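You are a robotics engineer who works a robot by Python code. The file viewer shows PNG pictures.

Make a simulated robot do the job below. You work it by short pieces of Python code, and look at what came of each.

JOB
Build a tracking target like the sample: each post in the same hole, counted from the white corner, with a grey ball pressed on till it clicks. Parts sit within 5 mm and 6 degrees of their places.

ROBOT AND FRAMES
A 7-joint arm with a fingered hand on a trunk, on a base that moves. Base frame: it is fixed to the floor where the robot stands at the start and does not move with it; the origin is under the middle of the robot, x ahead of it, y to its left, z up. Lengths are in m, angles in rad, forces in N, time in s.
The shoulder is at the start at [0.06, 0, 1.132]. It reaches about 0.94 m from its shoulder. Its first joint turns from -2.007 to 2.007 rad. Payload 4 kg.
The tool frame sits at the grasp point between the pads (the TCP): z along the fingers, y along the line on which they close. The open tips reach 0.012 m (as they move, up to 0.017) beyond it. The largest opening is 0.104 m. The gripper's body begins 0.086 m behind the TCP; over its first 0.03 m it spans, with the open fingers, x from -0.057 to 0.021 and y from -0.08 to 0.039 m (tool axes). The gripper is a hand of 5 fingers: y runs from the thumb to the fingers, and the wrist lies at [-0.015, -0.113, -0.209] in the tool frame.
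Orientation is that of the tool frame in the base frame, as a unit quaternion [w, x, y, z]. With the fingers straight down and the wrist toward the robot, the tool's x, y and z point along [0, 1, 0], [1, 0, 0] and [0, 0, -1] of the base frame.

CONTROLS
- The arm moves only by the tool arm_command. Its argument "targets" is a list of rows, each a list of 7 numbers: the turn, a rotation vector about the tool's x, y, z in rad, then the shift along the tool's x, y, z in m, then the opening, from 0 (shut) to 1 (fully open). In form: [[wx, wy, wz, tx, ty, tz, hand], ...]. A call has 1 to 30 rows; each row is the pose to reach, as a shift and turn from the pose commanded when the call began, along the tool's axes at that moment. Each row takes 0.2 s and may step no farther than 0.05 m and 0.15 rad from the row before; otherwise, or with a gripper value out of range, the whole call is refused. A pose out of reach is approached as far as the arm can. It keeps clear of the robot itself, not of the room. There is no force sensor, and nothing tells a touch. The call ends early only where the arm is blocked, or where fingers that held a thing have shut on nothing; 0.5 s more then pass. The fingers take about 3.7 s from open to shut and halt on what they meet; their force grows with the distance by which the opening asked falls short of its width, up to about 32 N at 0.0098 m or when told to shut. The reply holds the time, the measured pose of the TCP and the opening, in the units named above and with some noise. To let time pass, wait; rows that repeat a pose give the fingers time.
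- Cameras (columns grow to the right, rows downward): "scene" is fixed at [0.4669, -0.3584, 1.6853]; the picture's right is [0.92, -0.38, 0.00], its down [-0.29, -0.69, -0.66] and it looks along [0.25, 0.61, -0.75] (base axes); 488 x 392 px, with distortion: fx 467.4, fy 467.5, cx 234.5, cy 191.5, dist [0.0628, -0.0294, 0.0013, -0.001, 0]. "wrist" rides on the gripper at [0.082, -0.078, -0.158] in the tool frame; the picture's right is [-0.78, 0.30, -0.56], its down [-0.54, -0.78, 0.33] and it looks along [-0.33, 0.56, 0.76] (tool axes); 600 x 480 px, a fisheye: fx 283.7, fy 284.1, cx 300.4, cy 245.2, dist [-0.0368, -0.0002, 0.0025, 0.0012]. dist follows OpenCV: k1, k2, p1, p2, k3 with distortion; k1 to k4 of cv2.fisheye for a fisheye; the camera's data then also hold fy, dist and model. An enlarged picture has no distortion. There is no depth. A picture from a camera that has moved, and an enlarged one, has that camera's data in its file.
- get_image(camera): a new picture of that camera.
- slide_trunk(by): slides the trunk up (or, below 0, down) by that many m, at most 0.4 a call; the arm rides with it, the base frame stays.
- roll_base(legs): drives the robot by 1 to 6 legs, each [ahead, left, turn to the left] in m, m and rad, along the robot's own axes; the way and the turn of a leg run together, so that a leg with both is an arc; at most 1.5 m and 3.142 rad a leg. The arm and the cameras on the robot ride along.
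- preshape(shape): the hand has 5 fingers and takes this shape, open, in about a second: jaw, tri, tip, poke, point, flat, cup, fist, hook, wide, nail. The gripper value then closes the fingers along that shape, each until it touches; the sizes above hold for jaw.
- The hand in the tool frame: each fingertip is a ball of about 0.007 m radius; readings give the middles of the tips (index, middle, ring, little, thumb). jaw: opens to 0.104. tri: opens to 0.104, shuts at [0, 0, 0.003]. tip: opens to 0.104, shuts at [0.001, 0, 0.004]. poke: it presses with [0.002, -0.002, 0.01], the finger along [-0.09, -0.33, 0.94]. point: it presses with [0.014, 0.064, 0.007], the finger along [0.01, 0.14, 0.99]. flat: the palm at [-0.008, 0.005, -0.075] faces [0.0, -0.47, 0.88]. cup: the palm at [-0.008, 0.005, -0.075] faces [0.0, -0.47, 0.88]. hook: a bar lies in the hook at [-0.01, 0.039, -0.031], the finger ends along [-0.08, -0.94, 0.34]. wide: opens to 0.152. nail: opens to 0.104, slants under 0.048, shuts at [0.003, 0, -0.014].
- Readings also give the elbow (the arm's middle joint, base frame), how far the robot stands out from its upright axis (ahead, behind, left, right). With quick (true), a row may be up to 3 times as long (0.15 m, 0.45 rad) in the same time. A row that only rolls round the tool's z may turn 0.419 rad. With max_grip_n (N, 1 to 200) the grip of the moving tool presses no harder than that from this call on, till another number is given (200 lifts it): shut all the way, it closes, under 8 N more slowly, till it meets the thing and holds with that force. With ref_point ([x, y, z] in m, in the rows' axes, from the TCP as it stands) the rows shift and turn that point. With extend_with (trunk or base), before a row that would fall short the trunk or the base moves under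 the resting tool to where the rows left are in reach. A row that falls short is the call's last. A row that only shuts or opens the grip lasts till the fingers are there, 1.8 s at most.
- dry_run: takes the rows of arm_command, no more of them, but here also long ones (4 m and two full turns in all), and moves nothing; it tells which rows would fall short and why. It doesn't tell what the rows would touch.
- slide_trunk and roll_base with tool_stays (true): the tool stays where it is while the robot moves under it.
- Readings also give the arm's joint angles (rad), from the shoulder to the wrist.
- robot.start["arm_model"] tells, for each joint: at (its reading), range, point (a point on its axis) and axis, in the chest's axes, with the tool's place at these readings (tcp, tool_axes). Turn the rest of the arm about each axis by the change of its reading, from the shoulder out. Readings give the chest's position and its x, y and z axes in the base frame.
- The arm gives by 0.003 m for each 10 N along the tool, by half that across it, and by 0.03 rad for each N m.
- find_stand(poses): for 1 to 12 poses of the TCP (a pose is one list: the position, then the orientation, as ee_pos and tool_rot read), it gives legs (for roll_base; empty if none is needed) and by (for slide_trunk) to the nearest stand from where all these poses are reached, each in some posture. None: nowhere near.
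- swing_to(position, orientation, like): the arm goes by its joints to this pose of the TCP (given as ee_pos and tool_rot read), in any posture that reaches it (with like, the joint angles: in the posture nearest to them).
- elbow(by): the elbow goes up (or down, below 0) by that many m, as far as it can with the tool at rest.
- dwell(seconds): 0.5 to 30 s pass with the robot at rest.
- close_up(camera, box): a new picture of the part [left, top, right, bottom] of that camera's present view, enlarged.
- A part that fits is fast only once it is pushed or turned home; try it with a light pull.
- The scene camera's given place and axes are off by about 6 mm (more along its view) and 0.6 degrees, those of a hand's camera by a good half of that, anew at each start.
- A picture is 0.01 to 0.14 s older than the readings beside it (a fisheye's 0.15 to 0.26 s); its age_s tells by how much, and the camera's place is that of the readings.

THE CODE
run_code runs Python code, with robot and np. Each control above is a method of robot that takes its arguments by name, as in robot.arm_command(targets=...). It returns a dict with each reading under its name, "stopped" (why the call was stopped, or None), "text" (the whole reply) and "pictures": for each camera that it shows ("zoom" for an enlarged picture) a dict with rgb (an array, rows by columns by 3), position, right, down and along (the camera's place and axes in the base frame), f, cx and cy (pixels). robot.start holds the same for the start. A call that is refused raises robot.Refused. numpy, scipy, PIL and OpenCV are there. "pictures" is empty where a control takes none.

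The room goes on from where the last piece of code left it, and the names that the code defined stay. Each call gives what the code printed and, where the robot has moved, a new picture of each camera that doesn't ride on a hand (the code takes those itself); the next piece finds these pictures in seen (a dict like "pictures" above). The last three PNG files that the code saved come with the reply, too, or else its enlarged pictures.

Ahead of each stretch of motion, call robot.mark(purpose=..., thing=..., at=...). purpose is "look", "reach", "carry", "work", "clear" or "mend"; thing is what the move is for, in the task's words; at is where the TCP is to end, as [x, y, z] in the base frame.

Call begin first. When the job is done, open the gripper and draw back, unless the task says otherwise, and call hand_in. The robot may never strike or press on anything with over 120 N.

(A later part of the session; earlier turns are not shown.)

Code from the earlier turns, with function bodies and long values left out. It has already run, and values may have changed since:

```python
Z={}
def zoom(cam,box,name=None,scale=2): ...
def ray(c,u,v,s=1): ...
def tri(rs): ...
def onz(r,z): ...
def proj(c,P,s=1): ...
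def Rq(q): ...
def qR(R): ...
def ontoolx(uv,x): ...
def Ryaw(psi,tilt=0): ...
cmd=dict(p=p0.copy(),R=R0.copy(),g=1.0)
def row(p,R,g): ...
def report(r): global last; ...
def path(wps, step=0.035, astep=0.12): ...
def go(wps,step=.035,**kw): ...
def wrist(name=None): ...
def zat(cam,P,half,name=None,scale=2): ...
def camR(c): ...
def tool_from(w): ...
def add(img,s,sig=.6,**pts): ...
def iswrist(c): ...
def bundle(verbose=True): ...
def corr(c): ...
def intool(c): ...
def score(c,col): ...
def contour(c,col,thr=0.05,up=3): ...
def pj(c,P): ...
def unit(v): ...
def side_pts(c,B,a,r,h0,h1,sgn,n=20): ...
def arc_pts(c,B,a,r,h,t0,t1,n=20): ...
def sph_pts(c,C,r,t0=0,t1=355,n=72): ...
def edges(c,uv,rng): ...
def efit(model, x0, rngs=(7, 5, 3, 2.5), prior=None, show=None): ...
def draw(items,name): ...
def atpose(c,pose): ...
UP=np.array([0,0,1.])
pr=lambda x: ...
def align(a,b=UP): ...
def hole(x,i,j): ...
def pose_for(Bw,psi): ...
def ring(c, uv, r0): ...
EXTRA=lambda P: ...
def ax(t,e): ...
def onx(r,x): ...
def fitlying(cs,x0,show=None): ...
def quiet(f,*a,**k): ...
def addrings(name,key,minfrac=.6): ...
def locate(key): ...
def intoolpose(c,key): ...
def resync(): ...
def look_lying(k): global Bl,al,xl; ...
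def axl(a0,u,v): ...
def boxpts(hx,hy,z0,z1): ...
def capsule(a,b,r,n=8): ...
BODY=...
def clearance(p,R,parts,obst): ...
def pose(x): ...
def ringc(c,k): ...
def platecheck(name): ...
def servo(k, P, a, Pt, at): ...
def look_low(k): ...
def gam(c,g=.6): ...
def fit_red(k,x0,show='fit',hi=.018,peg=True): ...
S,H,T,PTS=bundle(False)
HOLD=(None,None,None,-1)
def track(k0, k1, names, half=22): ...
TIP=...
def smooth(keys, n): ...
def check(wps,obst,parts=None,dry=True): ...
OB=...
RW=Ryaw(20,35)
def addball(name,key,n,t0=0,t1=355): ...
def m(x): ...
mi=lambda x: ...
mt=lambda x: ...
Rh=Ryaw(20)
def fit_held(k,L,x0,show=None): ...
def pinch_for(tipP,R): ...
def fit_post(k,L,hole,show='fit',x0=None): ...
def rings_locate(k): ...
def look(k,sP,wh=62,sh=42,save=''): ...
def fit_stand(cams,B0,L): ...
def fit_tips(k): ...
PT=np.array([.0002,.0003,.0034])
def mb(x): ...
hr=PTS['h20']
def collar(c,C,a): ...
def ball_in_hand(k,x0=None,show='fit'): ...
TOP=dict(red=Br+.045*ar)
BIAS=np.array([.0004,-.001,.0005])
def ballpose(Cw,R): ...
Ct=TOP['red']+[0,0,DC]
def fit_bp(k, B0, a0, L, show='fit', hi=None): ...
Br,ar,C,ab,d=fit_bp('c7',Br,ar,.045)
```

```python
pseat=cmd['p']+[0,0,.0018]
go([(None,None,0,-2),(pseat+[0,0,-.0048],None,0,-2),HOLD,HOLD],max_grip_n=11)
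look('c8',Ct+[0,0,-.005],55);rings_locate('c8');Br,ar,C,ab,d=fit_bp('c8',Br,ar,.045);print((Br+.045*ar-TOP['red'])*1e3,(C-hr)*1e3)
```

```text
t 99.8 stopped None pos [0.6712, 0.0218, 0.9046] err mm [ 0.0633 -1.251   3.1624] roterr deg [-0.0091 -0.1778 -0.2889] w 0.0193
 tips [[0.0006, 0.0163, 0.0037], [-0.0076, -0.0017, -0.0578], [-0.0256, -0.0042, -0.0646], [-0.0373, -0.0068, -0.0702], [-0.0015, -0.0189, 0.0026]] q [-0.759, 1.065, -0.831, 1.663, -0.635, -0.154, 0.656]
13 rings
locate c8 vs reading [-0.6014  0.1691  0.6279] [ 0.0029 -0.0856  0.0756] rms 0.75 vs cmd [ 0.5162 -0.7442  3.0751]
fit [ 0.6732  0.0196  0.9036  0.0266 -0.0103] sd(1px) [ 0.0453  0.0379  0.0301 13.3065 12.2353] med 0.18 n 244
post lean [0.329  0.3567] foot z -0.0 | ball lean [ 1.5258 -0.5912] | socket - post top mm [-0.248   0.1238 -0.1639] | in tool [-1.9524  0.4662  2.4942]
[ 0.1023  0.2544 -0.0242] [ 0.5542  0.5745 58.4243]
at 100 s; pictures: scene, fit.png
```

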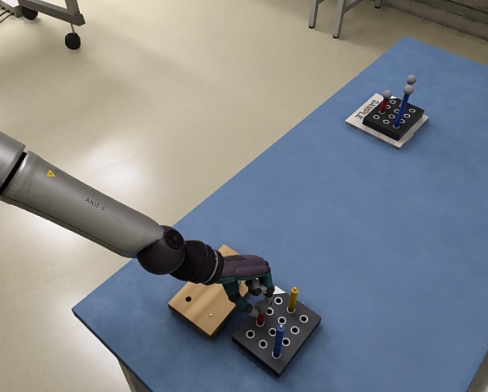

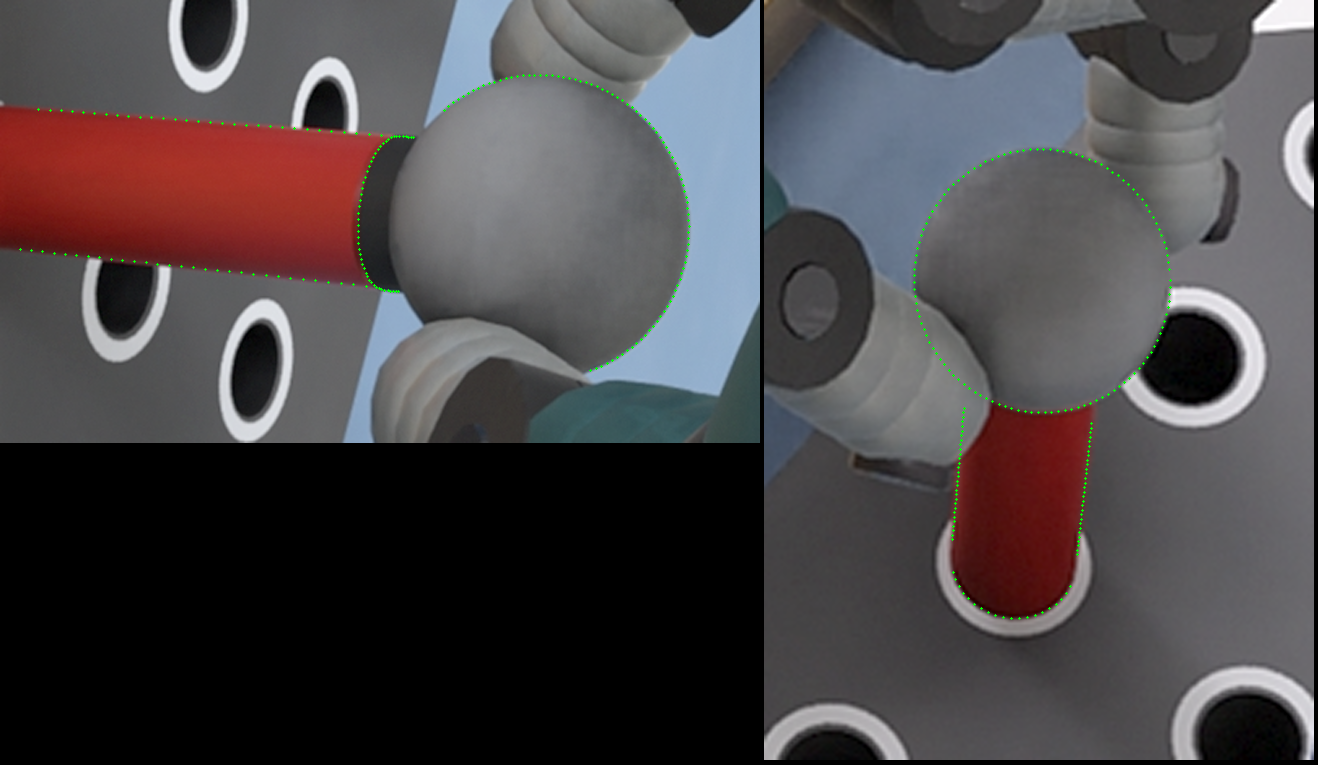

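```python
robot.mark(purpose='work',thing='grey ball',at=list(map(float,pseat+[0,0,.0012])))
go([(pseat+[0,0,.0012],None,0,-3),HOLD,HOLD])
look('c9',Ct+[0,0,-.018],60,save='ws');platecheck('c9_s');rings_locate('c9');Br,ar,C,ab,d=fit_bp('c9',Br,ar,.045);print((Br+.045*ar-TOP['red'])*1e3,(C-hr)*1e3)
```

```text
t 100.9 stopped None pos [0.6715, 0.0228, 0.9077] err mm [ 0.3633 -0.251   0.2624] roterr deg [ 0.1059  0.0483 -0.1738] w 0.0193
 tips [[0.0006, 0.0163, 0.0037], [-0.0076, -0.0017, -0.0578], [-0.0256, -0.0042, -0.0646], [-0.0373, -0.0068, -0.0702], [0.0, -0.0182, 0.002]] q [-0.756, 1.049, -0.826, 1.667, -0.642, -0.148, 0.651]
c9_s [('h00', array([0.2, 0. ])), ('h10', array([0.1, 0.1])), ('h11', array([0. , 0.2])), ('h12', array([0.1, 0.5])), ('h21', array([-0.4,  0.3])), ('h30', array([-0.1,  0.1]))]
14 rings
locate c9 vs reading [-0.3576 -0.4852  0.4865] [-0.0487 -0.0718  0.0774] rms 0.71 vs cmd [ 0.1352 -1.64   -0.5211]
fit [ 0.6724  0.0193  0.905   0.0104 -0.0117] sd(1px) [ 0.0686  0.0599  0.0434 14.796  13.201 ] med 0.3 n 239
post lean [-0.4495 -0.0213] foot z 0.54 | ball lean [ 0.5967 -0.6684] | socket - post top mm [-0.4019  0.3225  0.7146] | in tool [-0.8216  0.2668  2.8812]
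[-0.3028 -0.2209  0.5168] [-0.2251  0.2796 59.8477]
at 101 s; pictures: scene, c9_w.png, c9_s.png, fit.png
```

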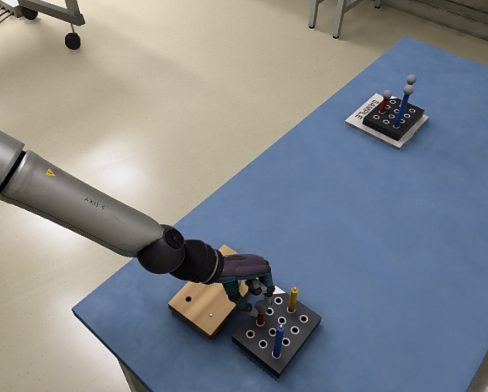

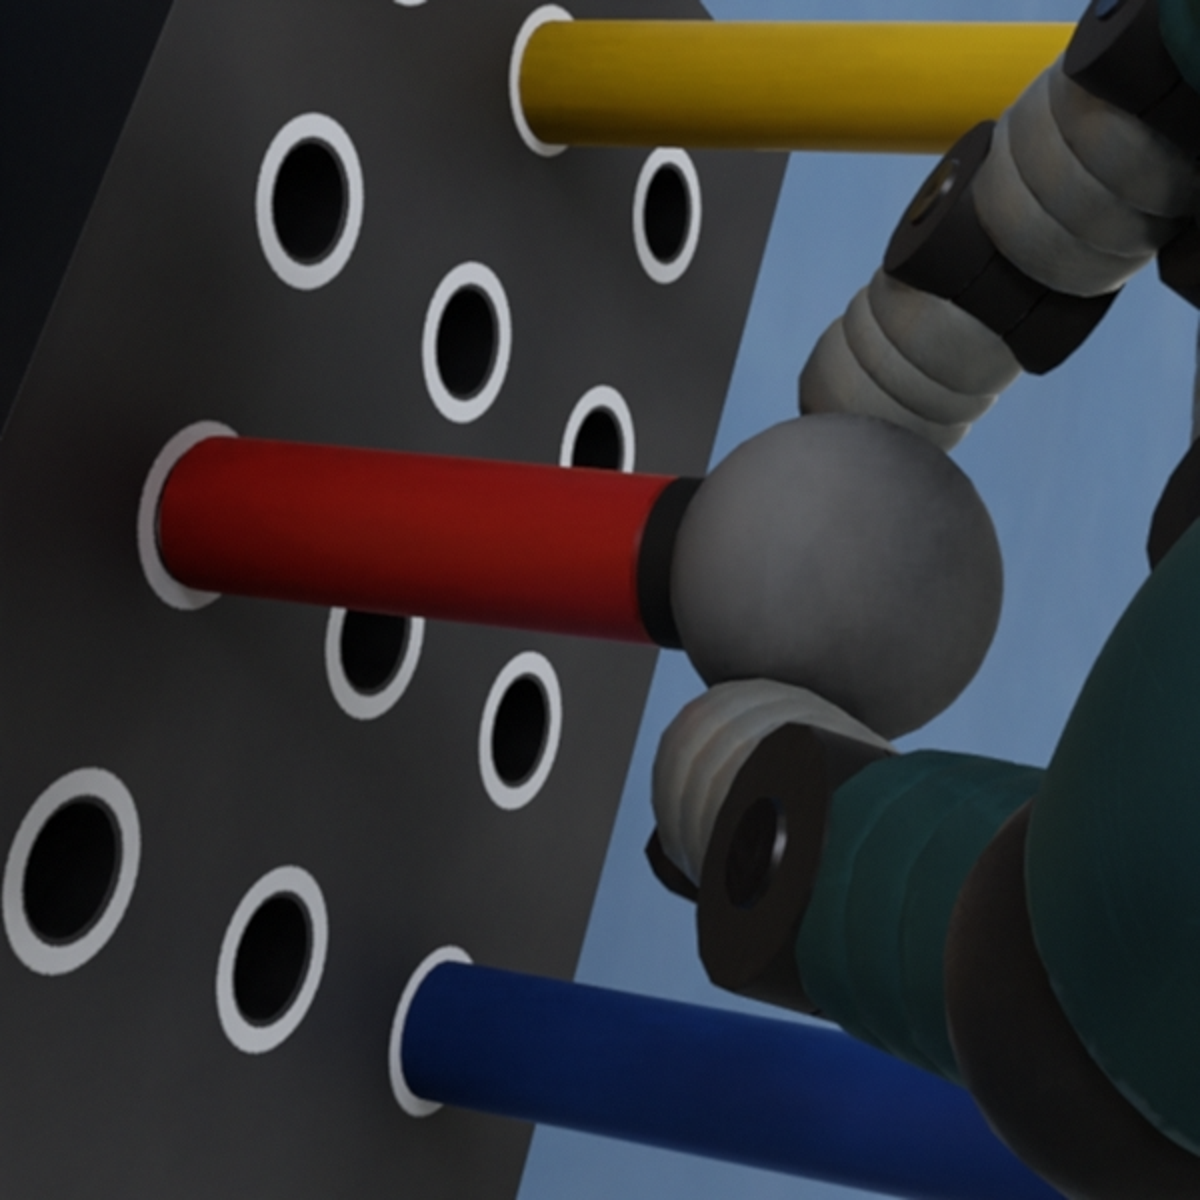

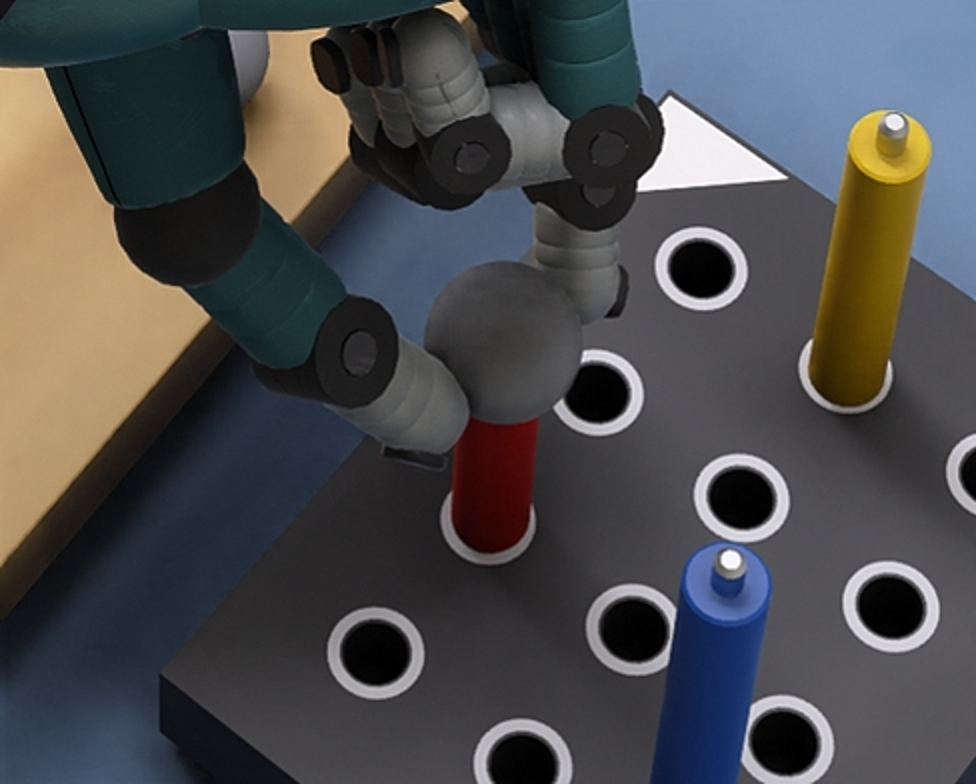

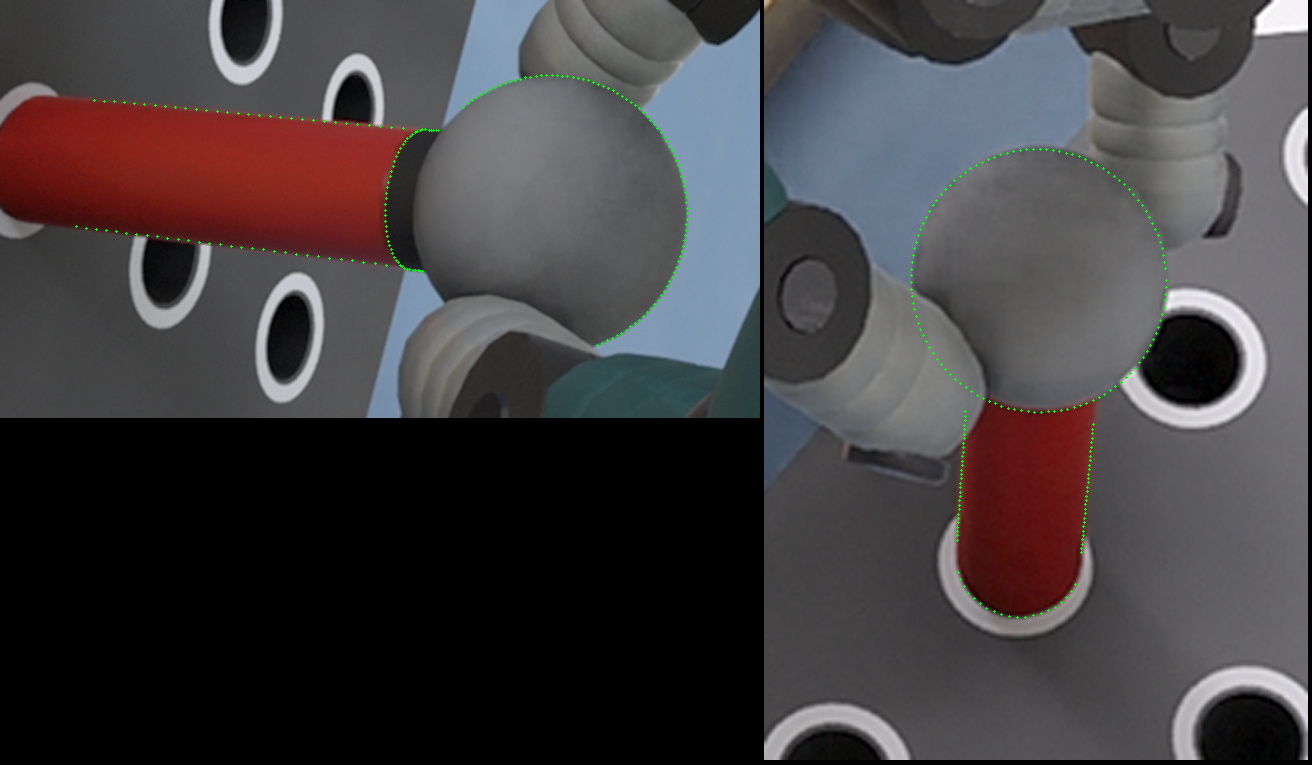

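```python
robot.mark(purpose='work',thing='red post with its grey ball',at=list(map(float,pseat-[0,0,.002])))
go([(pseat+[0,0,-.001],None,0,-2),(pseat+[0,0,-.0082],None,0,-3),HOLD,HOLD],max_grip_n=16)
look('c10',Ct+[0,0,-.018],60);rings_locate('c10');Br,ar,C,ab,d=fit_bp('c10',Br,ar,.045,show=None);print((C-hr)*1e3)
go([(pseat+[0,0,.0015],None,0,-4),HOLD,HOLD])
look('c11',Ct+[0,0,-.018],60,save='ws');platecheck('c11_s');rings_locate('c11');_,_,C,ab,d=fit_bp('c11',Br+[0,0,.002],ar,.045);print((C-hr)*1e3)
```

```text
t 102.6 stopped None pos [0.6732, 0.0233, 0.9022] err mm [2.0633 0.249  4.1624] roterr deg [ 0.0504 -0.2226 -0.1705] w 0.0193
 tips [[0.0008, 0.0153, 0.0041], [-0.0076, -0.0017, -0.0578], [-0.0256, -0.0042, -0.0646], [-0.0373, -0.0068, -0.0702], [-0.0015, -0.0164, 0.0031]] q [-0.764, 1.077, -0.84, 1.663, -0.621, -0.164, 0.654]
13 rings
locate c10 vs reading [-0.6605  0.3526 -0.5744] [0.0101 0.0663 0.0141] rms 0.66 vs cmd [ 0.6806 -1.0224  3.3186]
fit [ 0.6724  0.02    0.9037  0.0588 -0.0394] sd(1px) [ 0.0485  0.039   0.031  21.2122 20.5583] med 0.18 n 249
post lean [0.0549 0.7522] foot z -0.2 | ball lean [ 3.3705 -2.26  ] | socket - post top mm [-0.7434  0.6493  0.0938] | in tool [-3.0817 -0.0538 -0.633 ]
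[-0.1808  0.919  58.4529]
t 104.0 stopped None pos [0.6718, 0.0218, 0.9076] err mm [ 0.6633 -1.251  -0.1376] roterr deg [ 0.0428 -0.0408 -0.1553] w 0.0192
 tips [[0.002, 0.0154, 0.0043], [-0.0076, -0.0017, -0.0578], [-0.0256, -0.0042, -0.0646], [-0.0373, -0.0068, -0.0702], [0.0023, -0.0177, 0.0023]] q [-0.759, 1.051, -0.829, 1.67, -0.635, -0.152, 0.646]
c11_s [('h00', array([0.2, 0. ])), ('h10', array([0.1, 0.1])), ('h11', array([0. , 0.2])), ('h12', array([0.1, 0.5])), ('h21', array([-0.4,  0.3])), ('h30', array([-0.1,  0.1]))]
15 rings
locate c11 vs reading [-1.1355 -0.3884  0.1564] [ 0.0282 -0.1099  0.0196] rms 0.61 vs cmd [-0.2791 -1.4913 -0.1025]
fit [ 0.6713  0.0211  0.908   0.5383 -0.5059] sd(1px) [ 0.046   0.0384  0.0349 11.2706 11.876 ] med 0.2 n 244
post lean [-0.9231  1.8902] foot z 1.02 | ball lean [ 30.8432 -28.9838] | socket - post top mm [-6.1101  5.9672  5.9042] | in tool [-0.7187  0.2932  0.0314]
[-1.2712  2.0404 62.8335]
at 104 s; pictures: scene, c11_w.png, c11_s.png, fit.png
```

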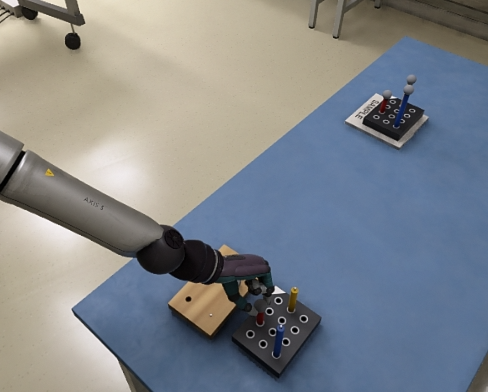

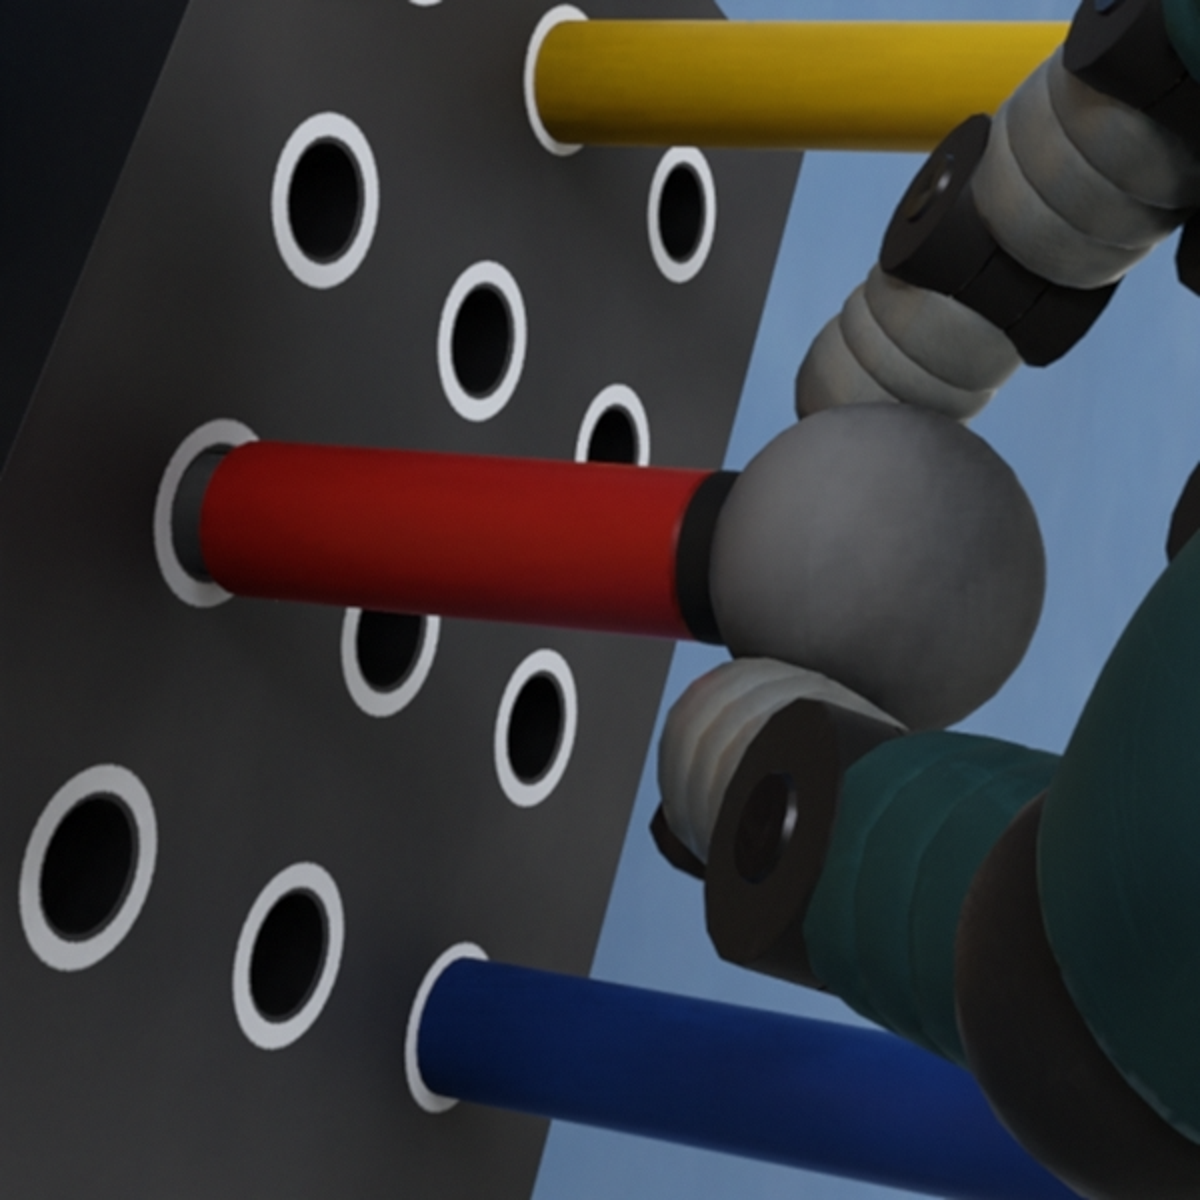

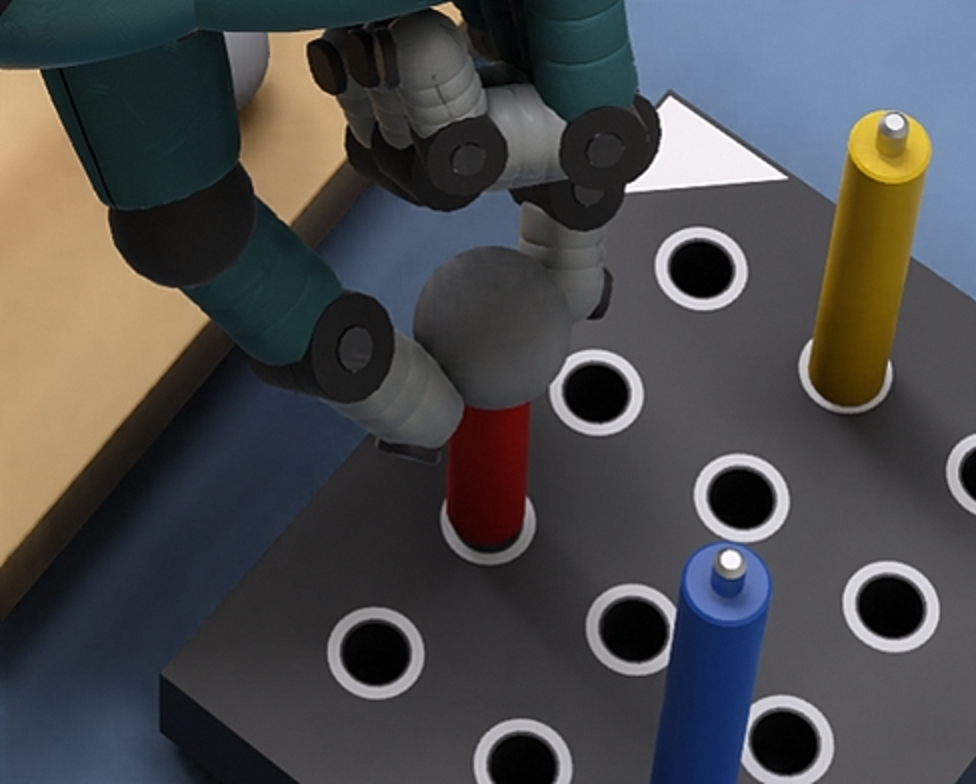

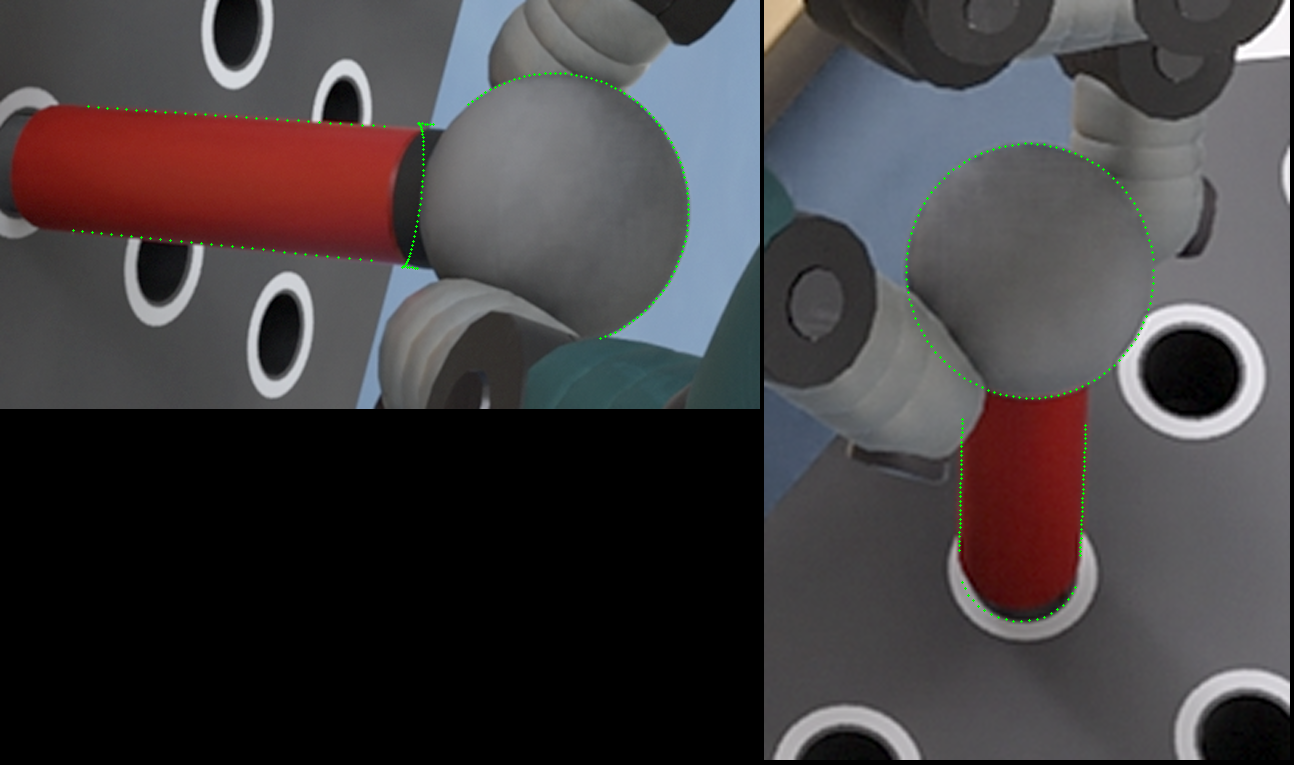

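```python
import inspect
pdown=cmd['p']+np.array([.0011,-.0016,-.0047])
robot.mark(purpose='work',thing='grey ball on red post',at=pdown.tolist())
go([(pdown,None,None,-2),HOLD,HOLD])
k='r_back';look(k,hr+[0,0,.045],70,save='ws');rings_locate(k);B,a,C,ab,d=fit_bp(k,hr,UP,.045);print((C-hr)*1e3,(B-hr)*1e3)
```

```text
t 104.9 stopped None pos [0.6729, 0.0204, 0.9018] err mm [ 0.6633 -1.051  -1.2376] roterr deg [ 0.1059  0.0483 -0.1738] w 0.0189
 tips [[0.002, 0.0154, 0.0043], [-0.0076, -0.0017, -0.0578], [-0.0256, -0.0042, -0.0646], [-0.0373, -0.0068, -0.0702], [0.0023, -0.0177, 0.0023]] q [-0.75, 1.063, -0.827, 1.662, -0.632, -0.157, 0.648]
13 rings
locate r_back vs reading [ 0.3131 -0.6525 -0.1224] [-0.0204  0.0006  0.0406] rms 0.6 vs cmd [ 0.5269 -1.3822  0.1905]
fit [ 0.6734  0.0193  0.9036  0.6033 -0.4692] sd(1px) [ 0.0506  0.041   0.0368 14.4974 15.7692] med 0.21 n 241
post lean [0.8974 0.2327] foot z -0.04 | ball lean [ 34.5664 -26.8846] | socket - post top mm [-6.352   5.0235  2.6525] | in tool [-0.9692  0.3927  0.2263]
[ 0.8372  0.2854 58.4149] [-0.0344  0.1494 -0.0371]
at 105 s; pictures: scene, r_back_w.png, r_back_s.png, fit.png
```

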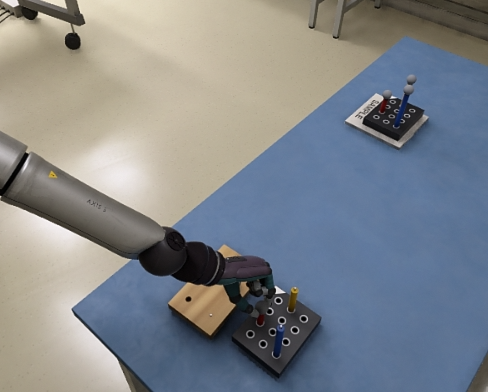

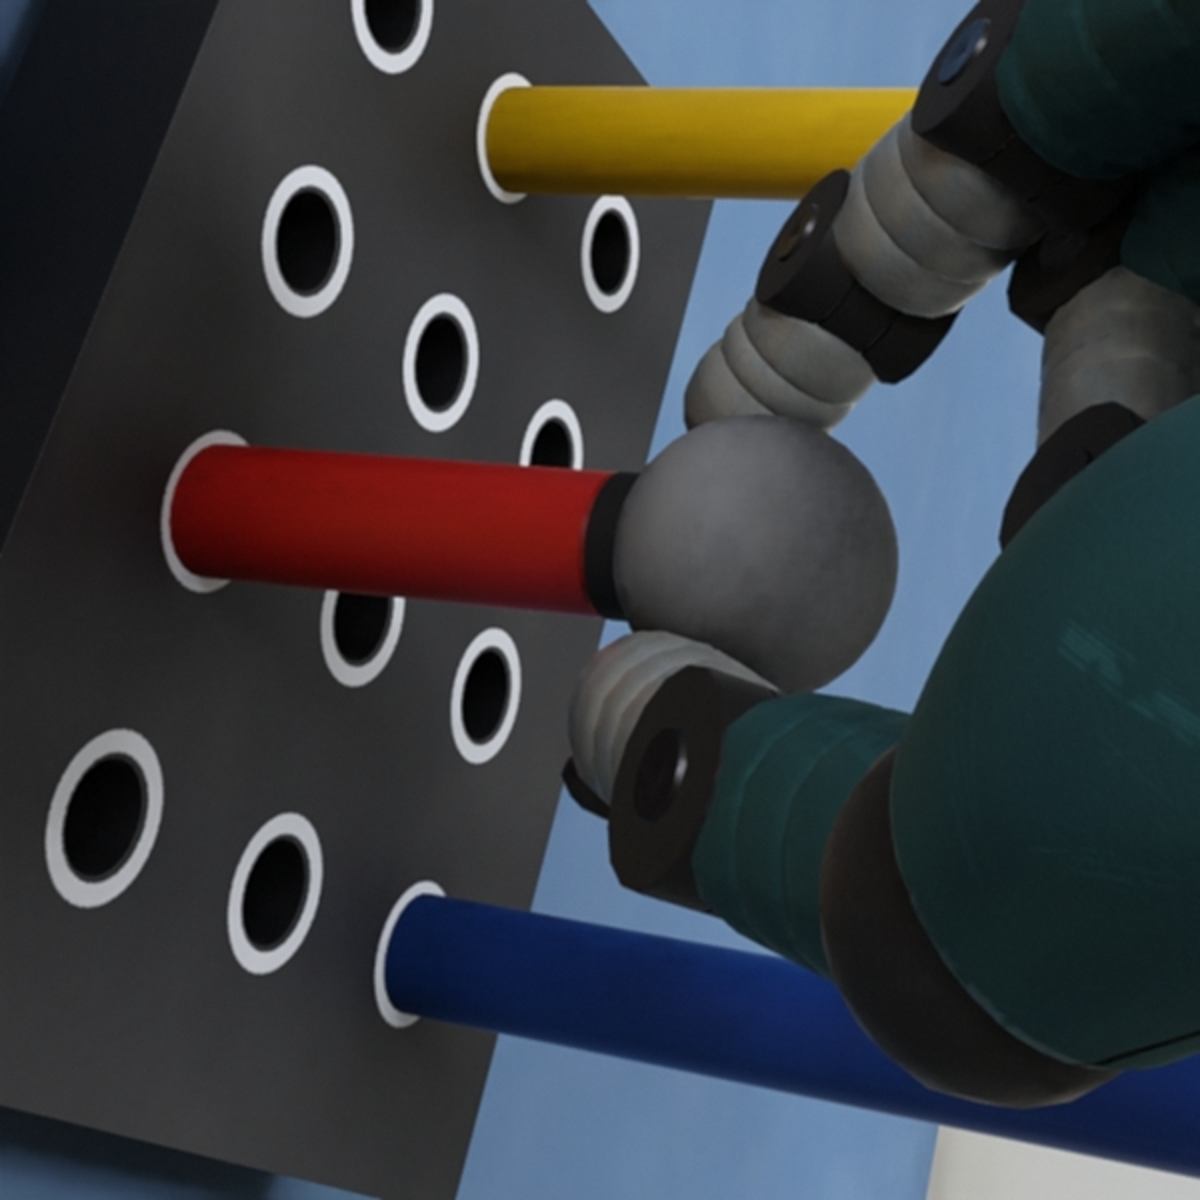

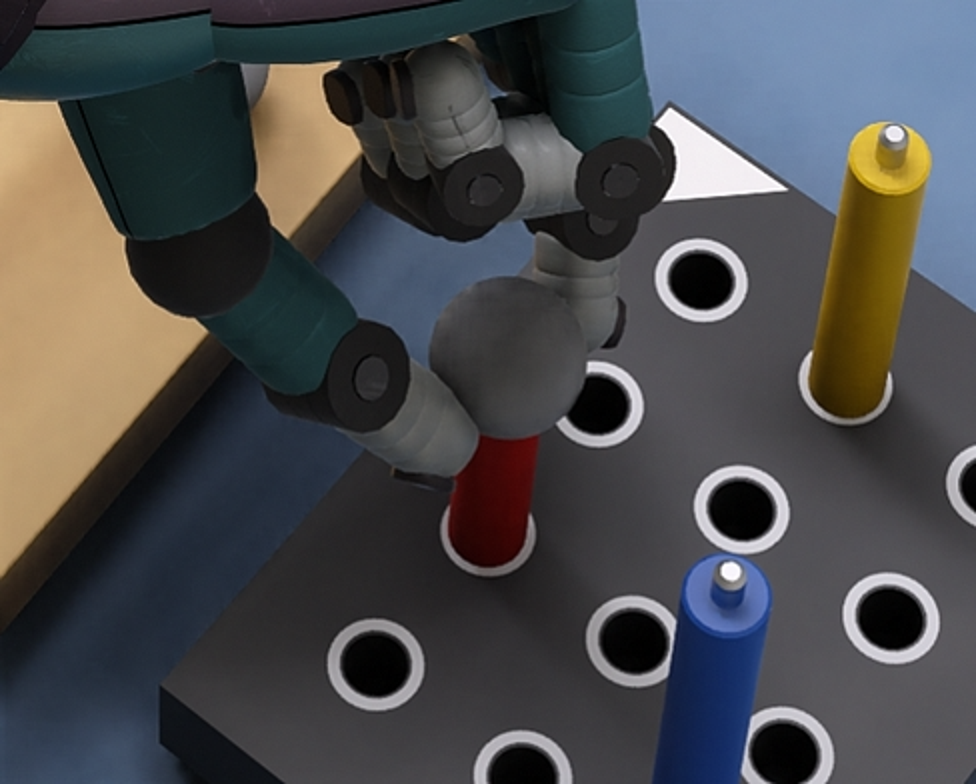

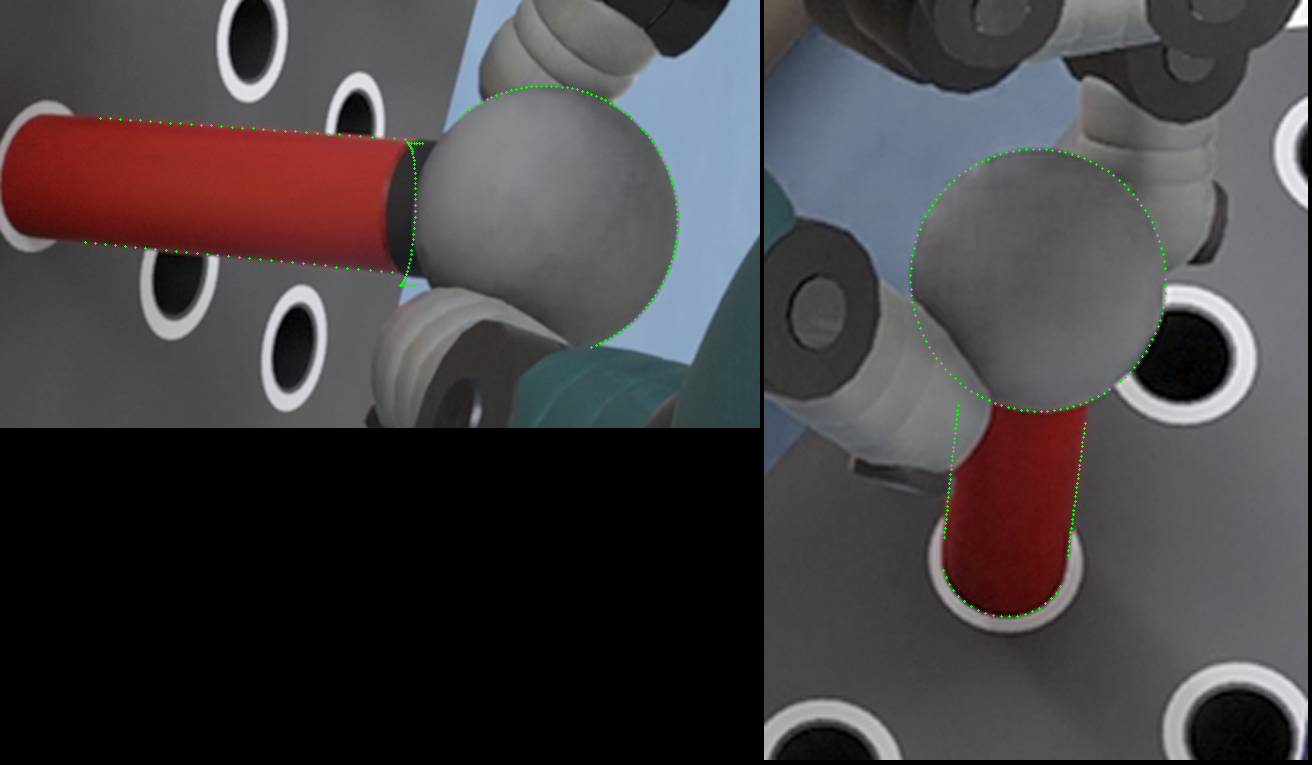

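```python
OB['red']=(hr,.84,.904,.0125)
g0=cmd['g'];cmd['g']=.36
pp=cmd['p']+cmd['R']@PT
C=PTS['B']-BIAS+Rh@[.0006,-.0003,0]
w=smooth([(pp+[-.004,.016,.012],RW,.36),((pp+C)/2+[0,.008,.03],RW,.36),(C+[0,0,.024],RW,.36),(C,RW,.35)],11)
check(w,OB)
for q in w: print((q[0]+q[1]@PT).round(4))
cmd['g']=g0
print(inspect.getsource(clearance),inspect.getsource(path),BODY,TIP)
```

```text
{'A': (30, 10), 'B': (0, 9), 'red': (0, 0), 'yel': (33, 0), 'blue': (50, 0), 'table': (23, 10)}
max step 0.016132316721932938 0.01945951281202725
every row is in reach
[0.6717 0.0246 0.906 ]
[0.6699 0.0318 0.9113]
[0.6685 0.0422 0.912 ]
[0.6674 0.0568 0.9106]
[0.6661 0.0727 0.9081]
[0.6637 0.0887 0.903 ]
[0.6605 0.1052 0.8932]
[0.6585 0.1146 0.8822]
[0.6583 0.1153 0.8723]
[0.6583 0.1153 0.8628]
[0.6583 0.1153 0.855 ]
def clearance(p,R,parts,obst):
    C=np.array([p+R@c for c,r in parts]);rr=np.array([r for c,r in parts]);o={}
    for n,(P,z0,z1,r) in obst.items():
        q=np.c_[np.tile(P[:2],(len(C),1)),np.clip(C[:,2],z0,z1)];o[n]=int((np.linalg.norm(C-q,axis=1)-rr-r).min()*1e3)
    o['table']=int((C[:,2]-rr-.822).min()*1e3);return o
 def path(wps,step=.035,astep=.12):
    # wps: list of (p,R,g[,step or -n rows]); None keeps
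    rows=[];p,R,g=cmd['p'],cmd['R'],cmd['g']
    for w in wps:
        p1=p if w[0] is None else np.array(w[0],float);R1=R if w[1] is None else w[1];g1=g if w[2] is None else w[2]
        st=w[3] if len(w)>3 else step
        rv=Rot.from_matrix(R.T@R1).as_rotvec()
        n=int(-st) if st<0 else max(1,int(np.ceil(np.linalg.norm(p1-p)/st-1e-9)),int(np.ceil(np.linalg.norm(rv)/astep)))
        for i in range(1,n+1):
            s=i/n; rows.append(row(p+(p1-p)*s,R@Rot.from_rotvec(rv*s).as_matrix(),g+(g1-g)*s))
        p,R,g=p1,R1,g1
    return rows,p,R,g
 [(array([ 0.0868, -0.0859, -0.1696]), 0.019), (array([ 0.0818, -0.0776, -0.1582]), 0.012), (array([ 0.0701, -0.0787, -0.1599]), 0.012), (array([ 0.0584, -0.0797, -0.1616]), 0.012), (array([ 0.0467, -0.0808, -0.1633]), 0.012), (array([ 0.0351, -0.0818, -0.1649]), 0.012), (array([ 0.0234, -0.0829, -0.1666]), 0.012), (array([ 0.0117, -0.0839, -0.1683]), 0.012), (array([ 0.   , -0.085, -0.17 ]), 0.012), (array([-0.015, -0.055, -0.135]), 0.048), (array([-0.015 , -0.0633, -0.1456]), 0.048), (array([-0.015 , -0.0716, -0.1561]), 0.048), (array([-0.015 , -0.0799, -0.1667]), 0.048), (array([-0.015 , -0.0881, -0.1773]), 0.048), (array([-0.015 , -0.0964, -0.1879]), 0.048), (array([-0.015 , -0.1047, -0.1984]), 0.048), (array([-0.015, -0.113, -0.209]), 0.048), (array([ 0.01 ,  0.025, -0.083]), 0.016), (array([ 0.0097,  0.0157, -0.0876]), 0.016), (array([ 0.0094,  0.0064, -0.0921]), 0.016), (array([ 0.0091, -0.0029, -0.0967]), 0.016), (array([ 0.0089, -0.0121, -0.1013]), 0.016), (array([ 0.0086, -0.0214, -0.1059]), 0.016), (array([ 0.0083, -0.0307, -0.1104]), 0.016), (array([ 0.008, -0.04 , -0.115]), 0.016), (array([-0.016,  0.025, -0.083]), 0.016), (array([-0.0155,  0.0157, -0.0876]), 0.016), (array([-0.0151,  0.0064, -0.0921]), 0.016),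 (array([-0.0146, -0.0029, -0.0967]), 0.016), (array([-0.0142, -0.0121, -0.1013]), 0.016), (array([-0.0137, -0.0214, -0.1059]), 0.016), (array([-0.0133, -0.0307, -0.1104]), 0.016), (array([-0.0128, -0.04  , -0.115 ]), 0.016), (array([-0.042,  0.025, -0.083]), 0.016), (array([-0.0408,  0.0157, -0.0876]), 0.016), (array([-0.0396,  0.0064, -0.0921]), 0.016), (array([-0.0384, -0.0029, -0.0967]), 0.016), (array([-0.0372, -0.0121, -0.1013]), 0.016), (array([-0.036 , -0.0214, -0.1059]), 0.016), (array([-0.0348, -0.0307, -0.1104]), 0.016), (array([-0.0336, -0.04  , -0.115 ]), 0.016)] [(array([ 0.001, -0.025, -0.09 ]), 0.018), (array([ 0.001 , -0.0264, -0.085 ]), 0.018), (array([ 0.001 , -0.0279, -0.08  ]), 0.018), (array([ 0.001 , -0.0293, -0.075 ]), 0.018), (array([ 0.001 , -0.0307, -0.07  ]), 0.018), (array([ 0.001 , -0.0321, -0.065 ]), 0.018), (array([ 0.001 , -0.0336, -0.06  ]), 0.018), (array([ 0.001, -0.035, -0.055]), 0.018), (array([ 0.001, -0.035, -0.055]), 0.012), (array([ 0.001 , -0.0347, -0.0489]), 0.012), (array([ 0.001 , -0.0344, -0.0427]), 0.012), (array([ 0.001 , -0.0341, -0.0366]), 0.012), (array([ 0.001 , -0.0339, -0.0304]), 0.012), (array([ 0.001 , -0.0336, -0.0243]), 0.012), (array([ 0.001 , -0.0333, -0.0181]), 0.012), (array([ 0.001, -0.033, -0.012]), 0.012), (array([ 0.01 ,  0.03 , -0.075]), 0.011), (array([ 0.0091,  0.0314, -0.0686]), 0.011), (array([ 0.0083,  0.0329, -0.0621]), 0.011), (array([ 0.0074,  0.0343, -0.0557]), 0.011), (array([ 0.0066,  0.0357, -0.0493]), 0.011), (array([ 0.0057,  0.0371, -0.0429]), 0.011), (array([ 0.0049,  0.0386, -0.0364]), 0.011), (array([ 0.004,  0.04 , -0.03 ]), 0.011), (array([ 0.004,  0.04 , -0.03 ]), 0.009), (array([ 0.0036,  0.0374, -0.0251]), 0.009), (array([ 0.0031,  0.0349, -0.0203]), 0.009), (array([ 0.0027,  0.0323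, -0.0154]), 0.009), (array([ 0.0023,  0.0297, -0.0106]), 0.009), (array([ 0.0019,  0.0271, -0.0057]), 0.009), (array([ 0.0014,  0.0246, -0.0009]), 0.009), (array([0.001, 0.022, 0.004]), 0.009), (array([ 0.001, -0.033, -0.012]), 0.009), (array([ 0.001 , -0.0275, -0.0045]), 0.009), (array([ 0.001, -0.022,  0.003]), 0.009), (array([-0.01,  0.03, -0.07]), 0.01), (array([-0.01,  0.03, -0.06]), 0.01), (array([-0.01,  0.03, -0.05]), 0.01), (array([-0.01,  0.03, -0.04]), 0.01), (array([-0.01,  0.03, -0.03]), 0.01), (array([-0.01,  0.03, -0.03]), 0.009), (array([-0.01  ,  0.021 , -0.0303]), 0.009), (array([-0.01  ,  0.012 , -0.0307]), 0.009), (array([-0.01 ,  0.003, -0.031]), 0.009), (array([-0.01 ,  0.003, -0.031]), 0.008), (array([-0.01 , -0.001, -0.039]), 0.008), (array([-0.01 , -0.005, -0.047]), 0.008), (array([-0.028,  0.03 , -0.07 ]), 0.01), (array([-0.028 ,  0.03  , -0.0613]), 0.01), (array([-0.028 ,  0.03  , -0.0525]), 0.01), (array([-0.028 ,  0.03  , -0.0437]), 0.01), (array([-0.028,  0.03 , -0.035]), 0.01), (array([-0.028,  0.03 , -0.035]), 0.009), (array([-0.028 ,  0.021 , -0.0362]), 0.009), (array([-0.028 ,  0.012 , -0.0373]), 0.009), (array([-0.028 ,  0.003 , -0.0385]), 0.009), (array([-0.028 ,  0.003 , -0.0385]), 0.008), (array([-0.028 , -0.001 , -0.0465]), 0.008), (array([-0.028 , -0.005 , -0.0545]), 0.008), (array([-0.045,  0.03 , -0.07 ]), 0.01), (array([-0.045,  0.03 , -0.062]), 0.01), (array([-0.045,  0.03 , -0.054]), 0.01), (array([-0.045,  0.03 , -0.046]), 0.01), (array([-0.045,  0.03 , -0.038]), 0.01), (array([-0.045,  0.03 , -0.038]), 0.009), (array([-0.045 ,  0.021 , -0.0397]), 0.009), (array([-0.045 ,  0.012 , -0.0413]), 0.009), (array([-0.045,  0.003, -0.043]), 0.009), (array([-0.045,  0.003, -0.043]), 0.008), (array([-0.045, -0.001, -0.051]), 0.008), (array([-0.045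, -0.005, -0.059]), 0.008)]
at 105 s; pictures: scene
```

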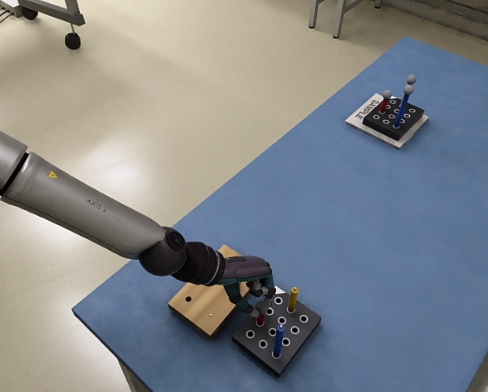

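```python
robot.mark(purpose='clear',thing='grey ball on red post',at=cmd['p'].tolist())
go([(None,None,.38,-1)],max_grip_n=5)
w=smooth([(pp+[-.004,.016,.012],RW,.38),((pp+C)/2+[0,.008,.03],RW,.38),(C+[0,0,.024],RW,.37),(C,RW,.35)],11)
robot.mark(purpose='reach',thing='grey ball for yellow post',at=w[-1][0].tolist())
go(w+[HOLD,HOLD])
k='bB0';look(k,PTS['B'],55,save='Wws')
c=corr(Z[k+'_W'])
print({n:(pj(c,PTS[n])[0]*2+.5).round(0) for n in ['c1','c2','c3','c4','pc2','pin1','pin2','wc']})
```

```text
t 106.6 stopped None pos [0.6734, 0.0206, 0.9019] err mm [ 1.1633 -0.851  -1.1376] roterr deg [ 0.1059  0.0483 -0.1738] w 0.0397
 tips [[-0.0006, 0.0275, 0.0036], [-0.008, -0.004, -0.0475], [-0.0251, -0.008, -0.0558], [-0.0359, -0.0077, -0.0631], [0.0005, -0.0275, 0.0029]] q [-0.75, 1.063, -0.826, 1.66, -0.632, -0.155, 0.648]
t 109.3 stopped None pos [0.6591, 0.1176, 0.8585] err mm [1.6568 0.7458 0.6378] roterr deg [-0.0778 -0.13   -0.3183] w 0.0369
 tips [[0.0, 0.0257, 0.0042], [-0.0086, -0.0046, -0.0469], [-0.0246, -0.0064, -0.0549], [-0.0361, -0.0085, -0.0612], [0.0, -0.0257, 0.0031]] q [-0.906, 1.171, -0.782, 1.567, -0.553, 0.012, 0.735]
{'c1': array([  20., 1585.]), 'c2': array([ 620., 1322.]), 'c3': array([830., 469.]), 'c4': array([617., 151.]), 'pc2': array([ 740., 1166.]), 'pin1': array([779., 538.]), 'pin2': array([711., 801.]), 'wc': array([872., 592.])}
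at 109 s; pictures: scene, bB0_W.png, bB0_w.png, bB0_s.png
```

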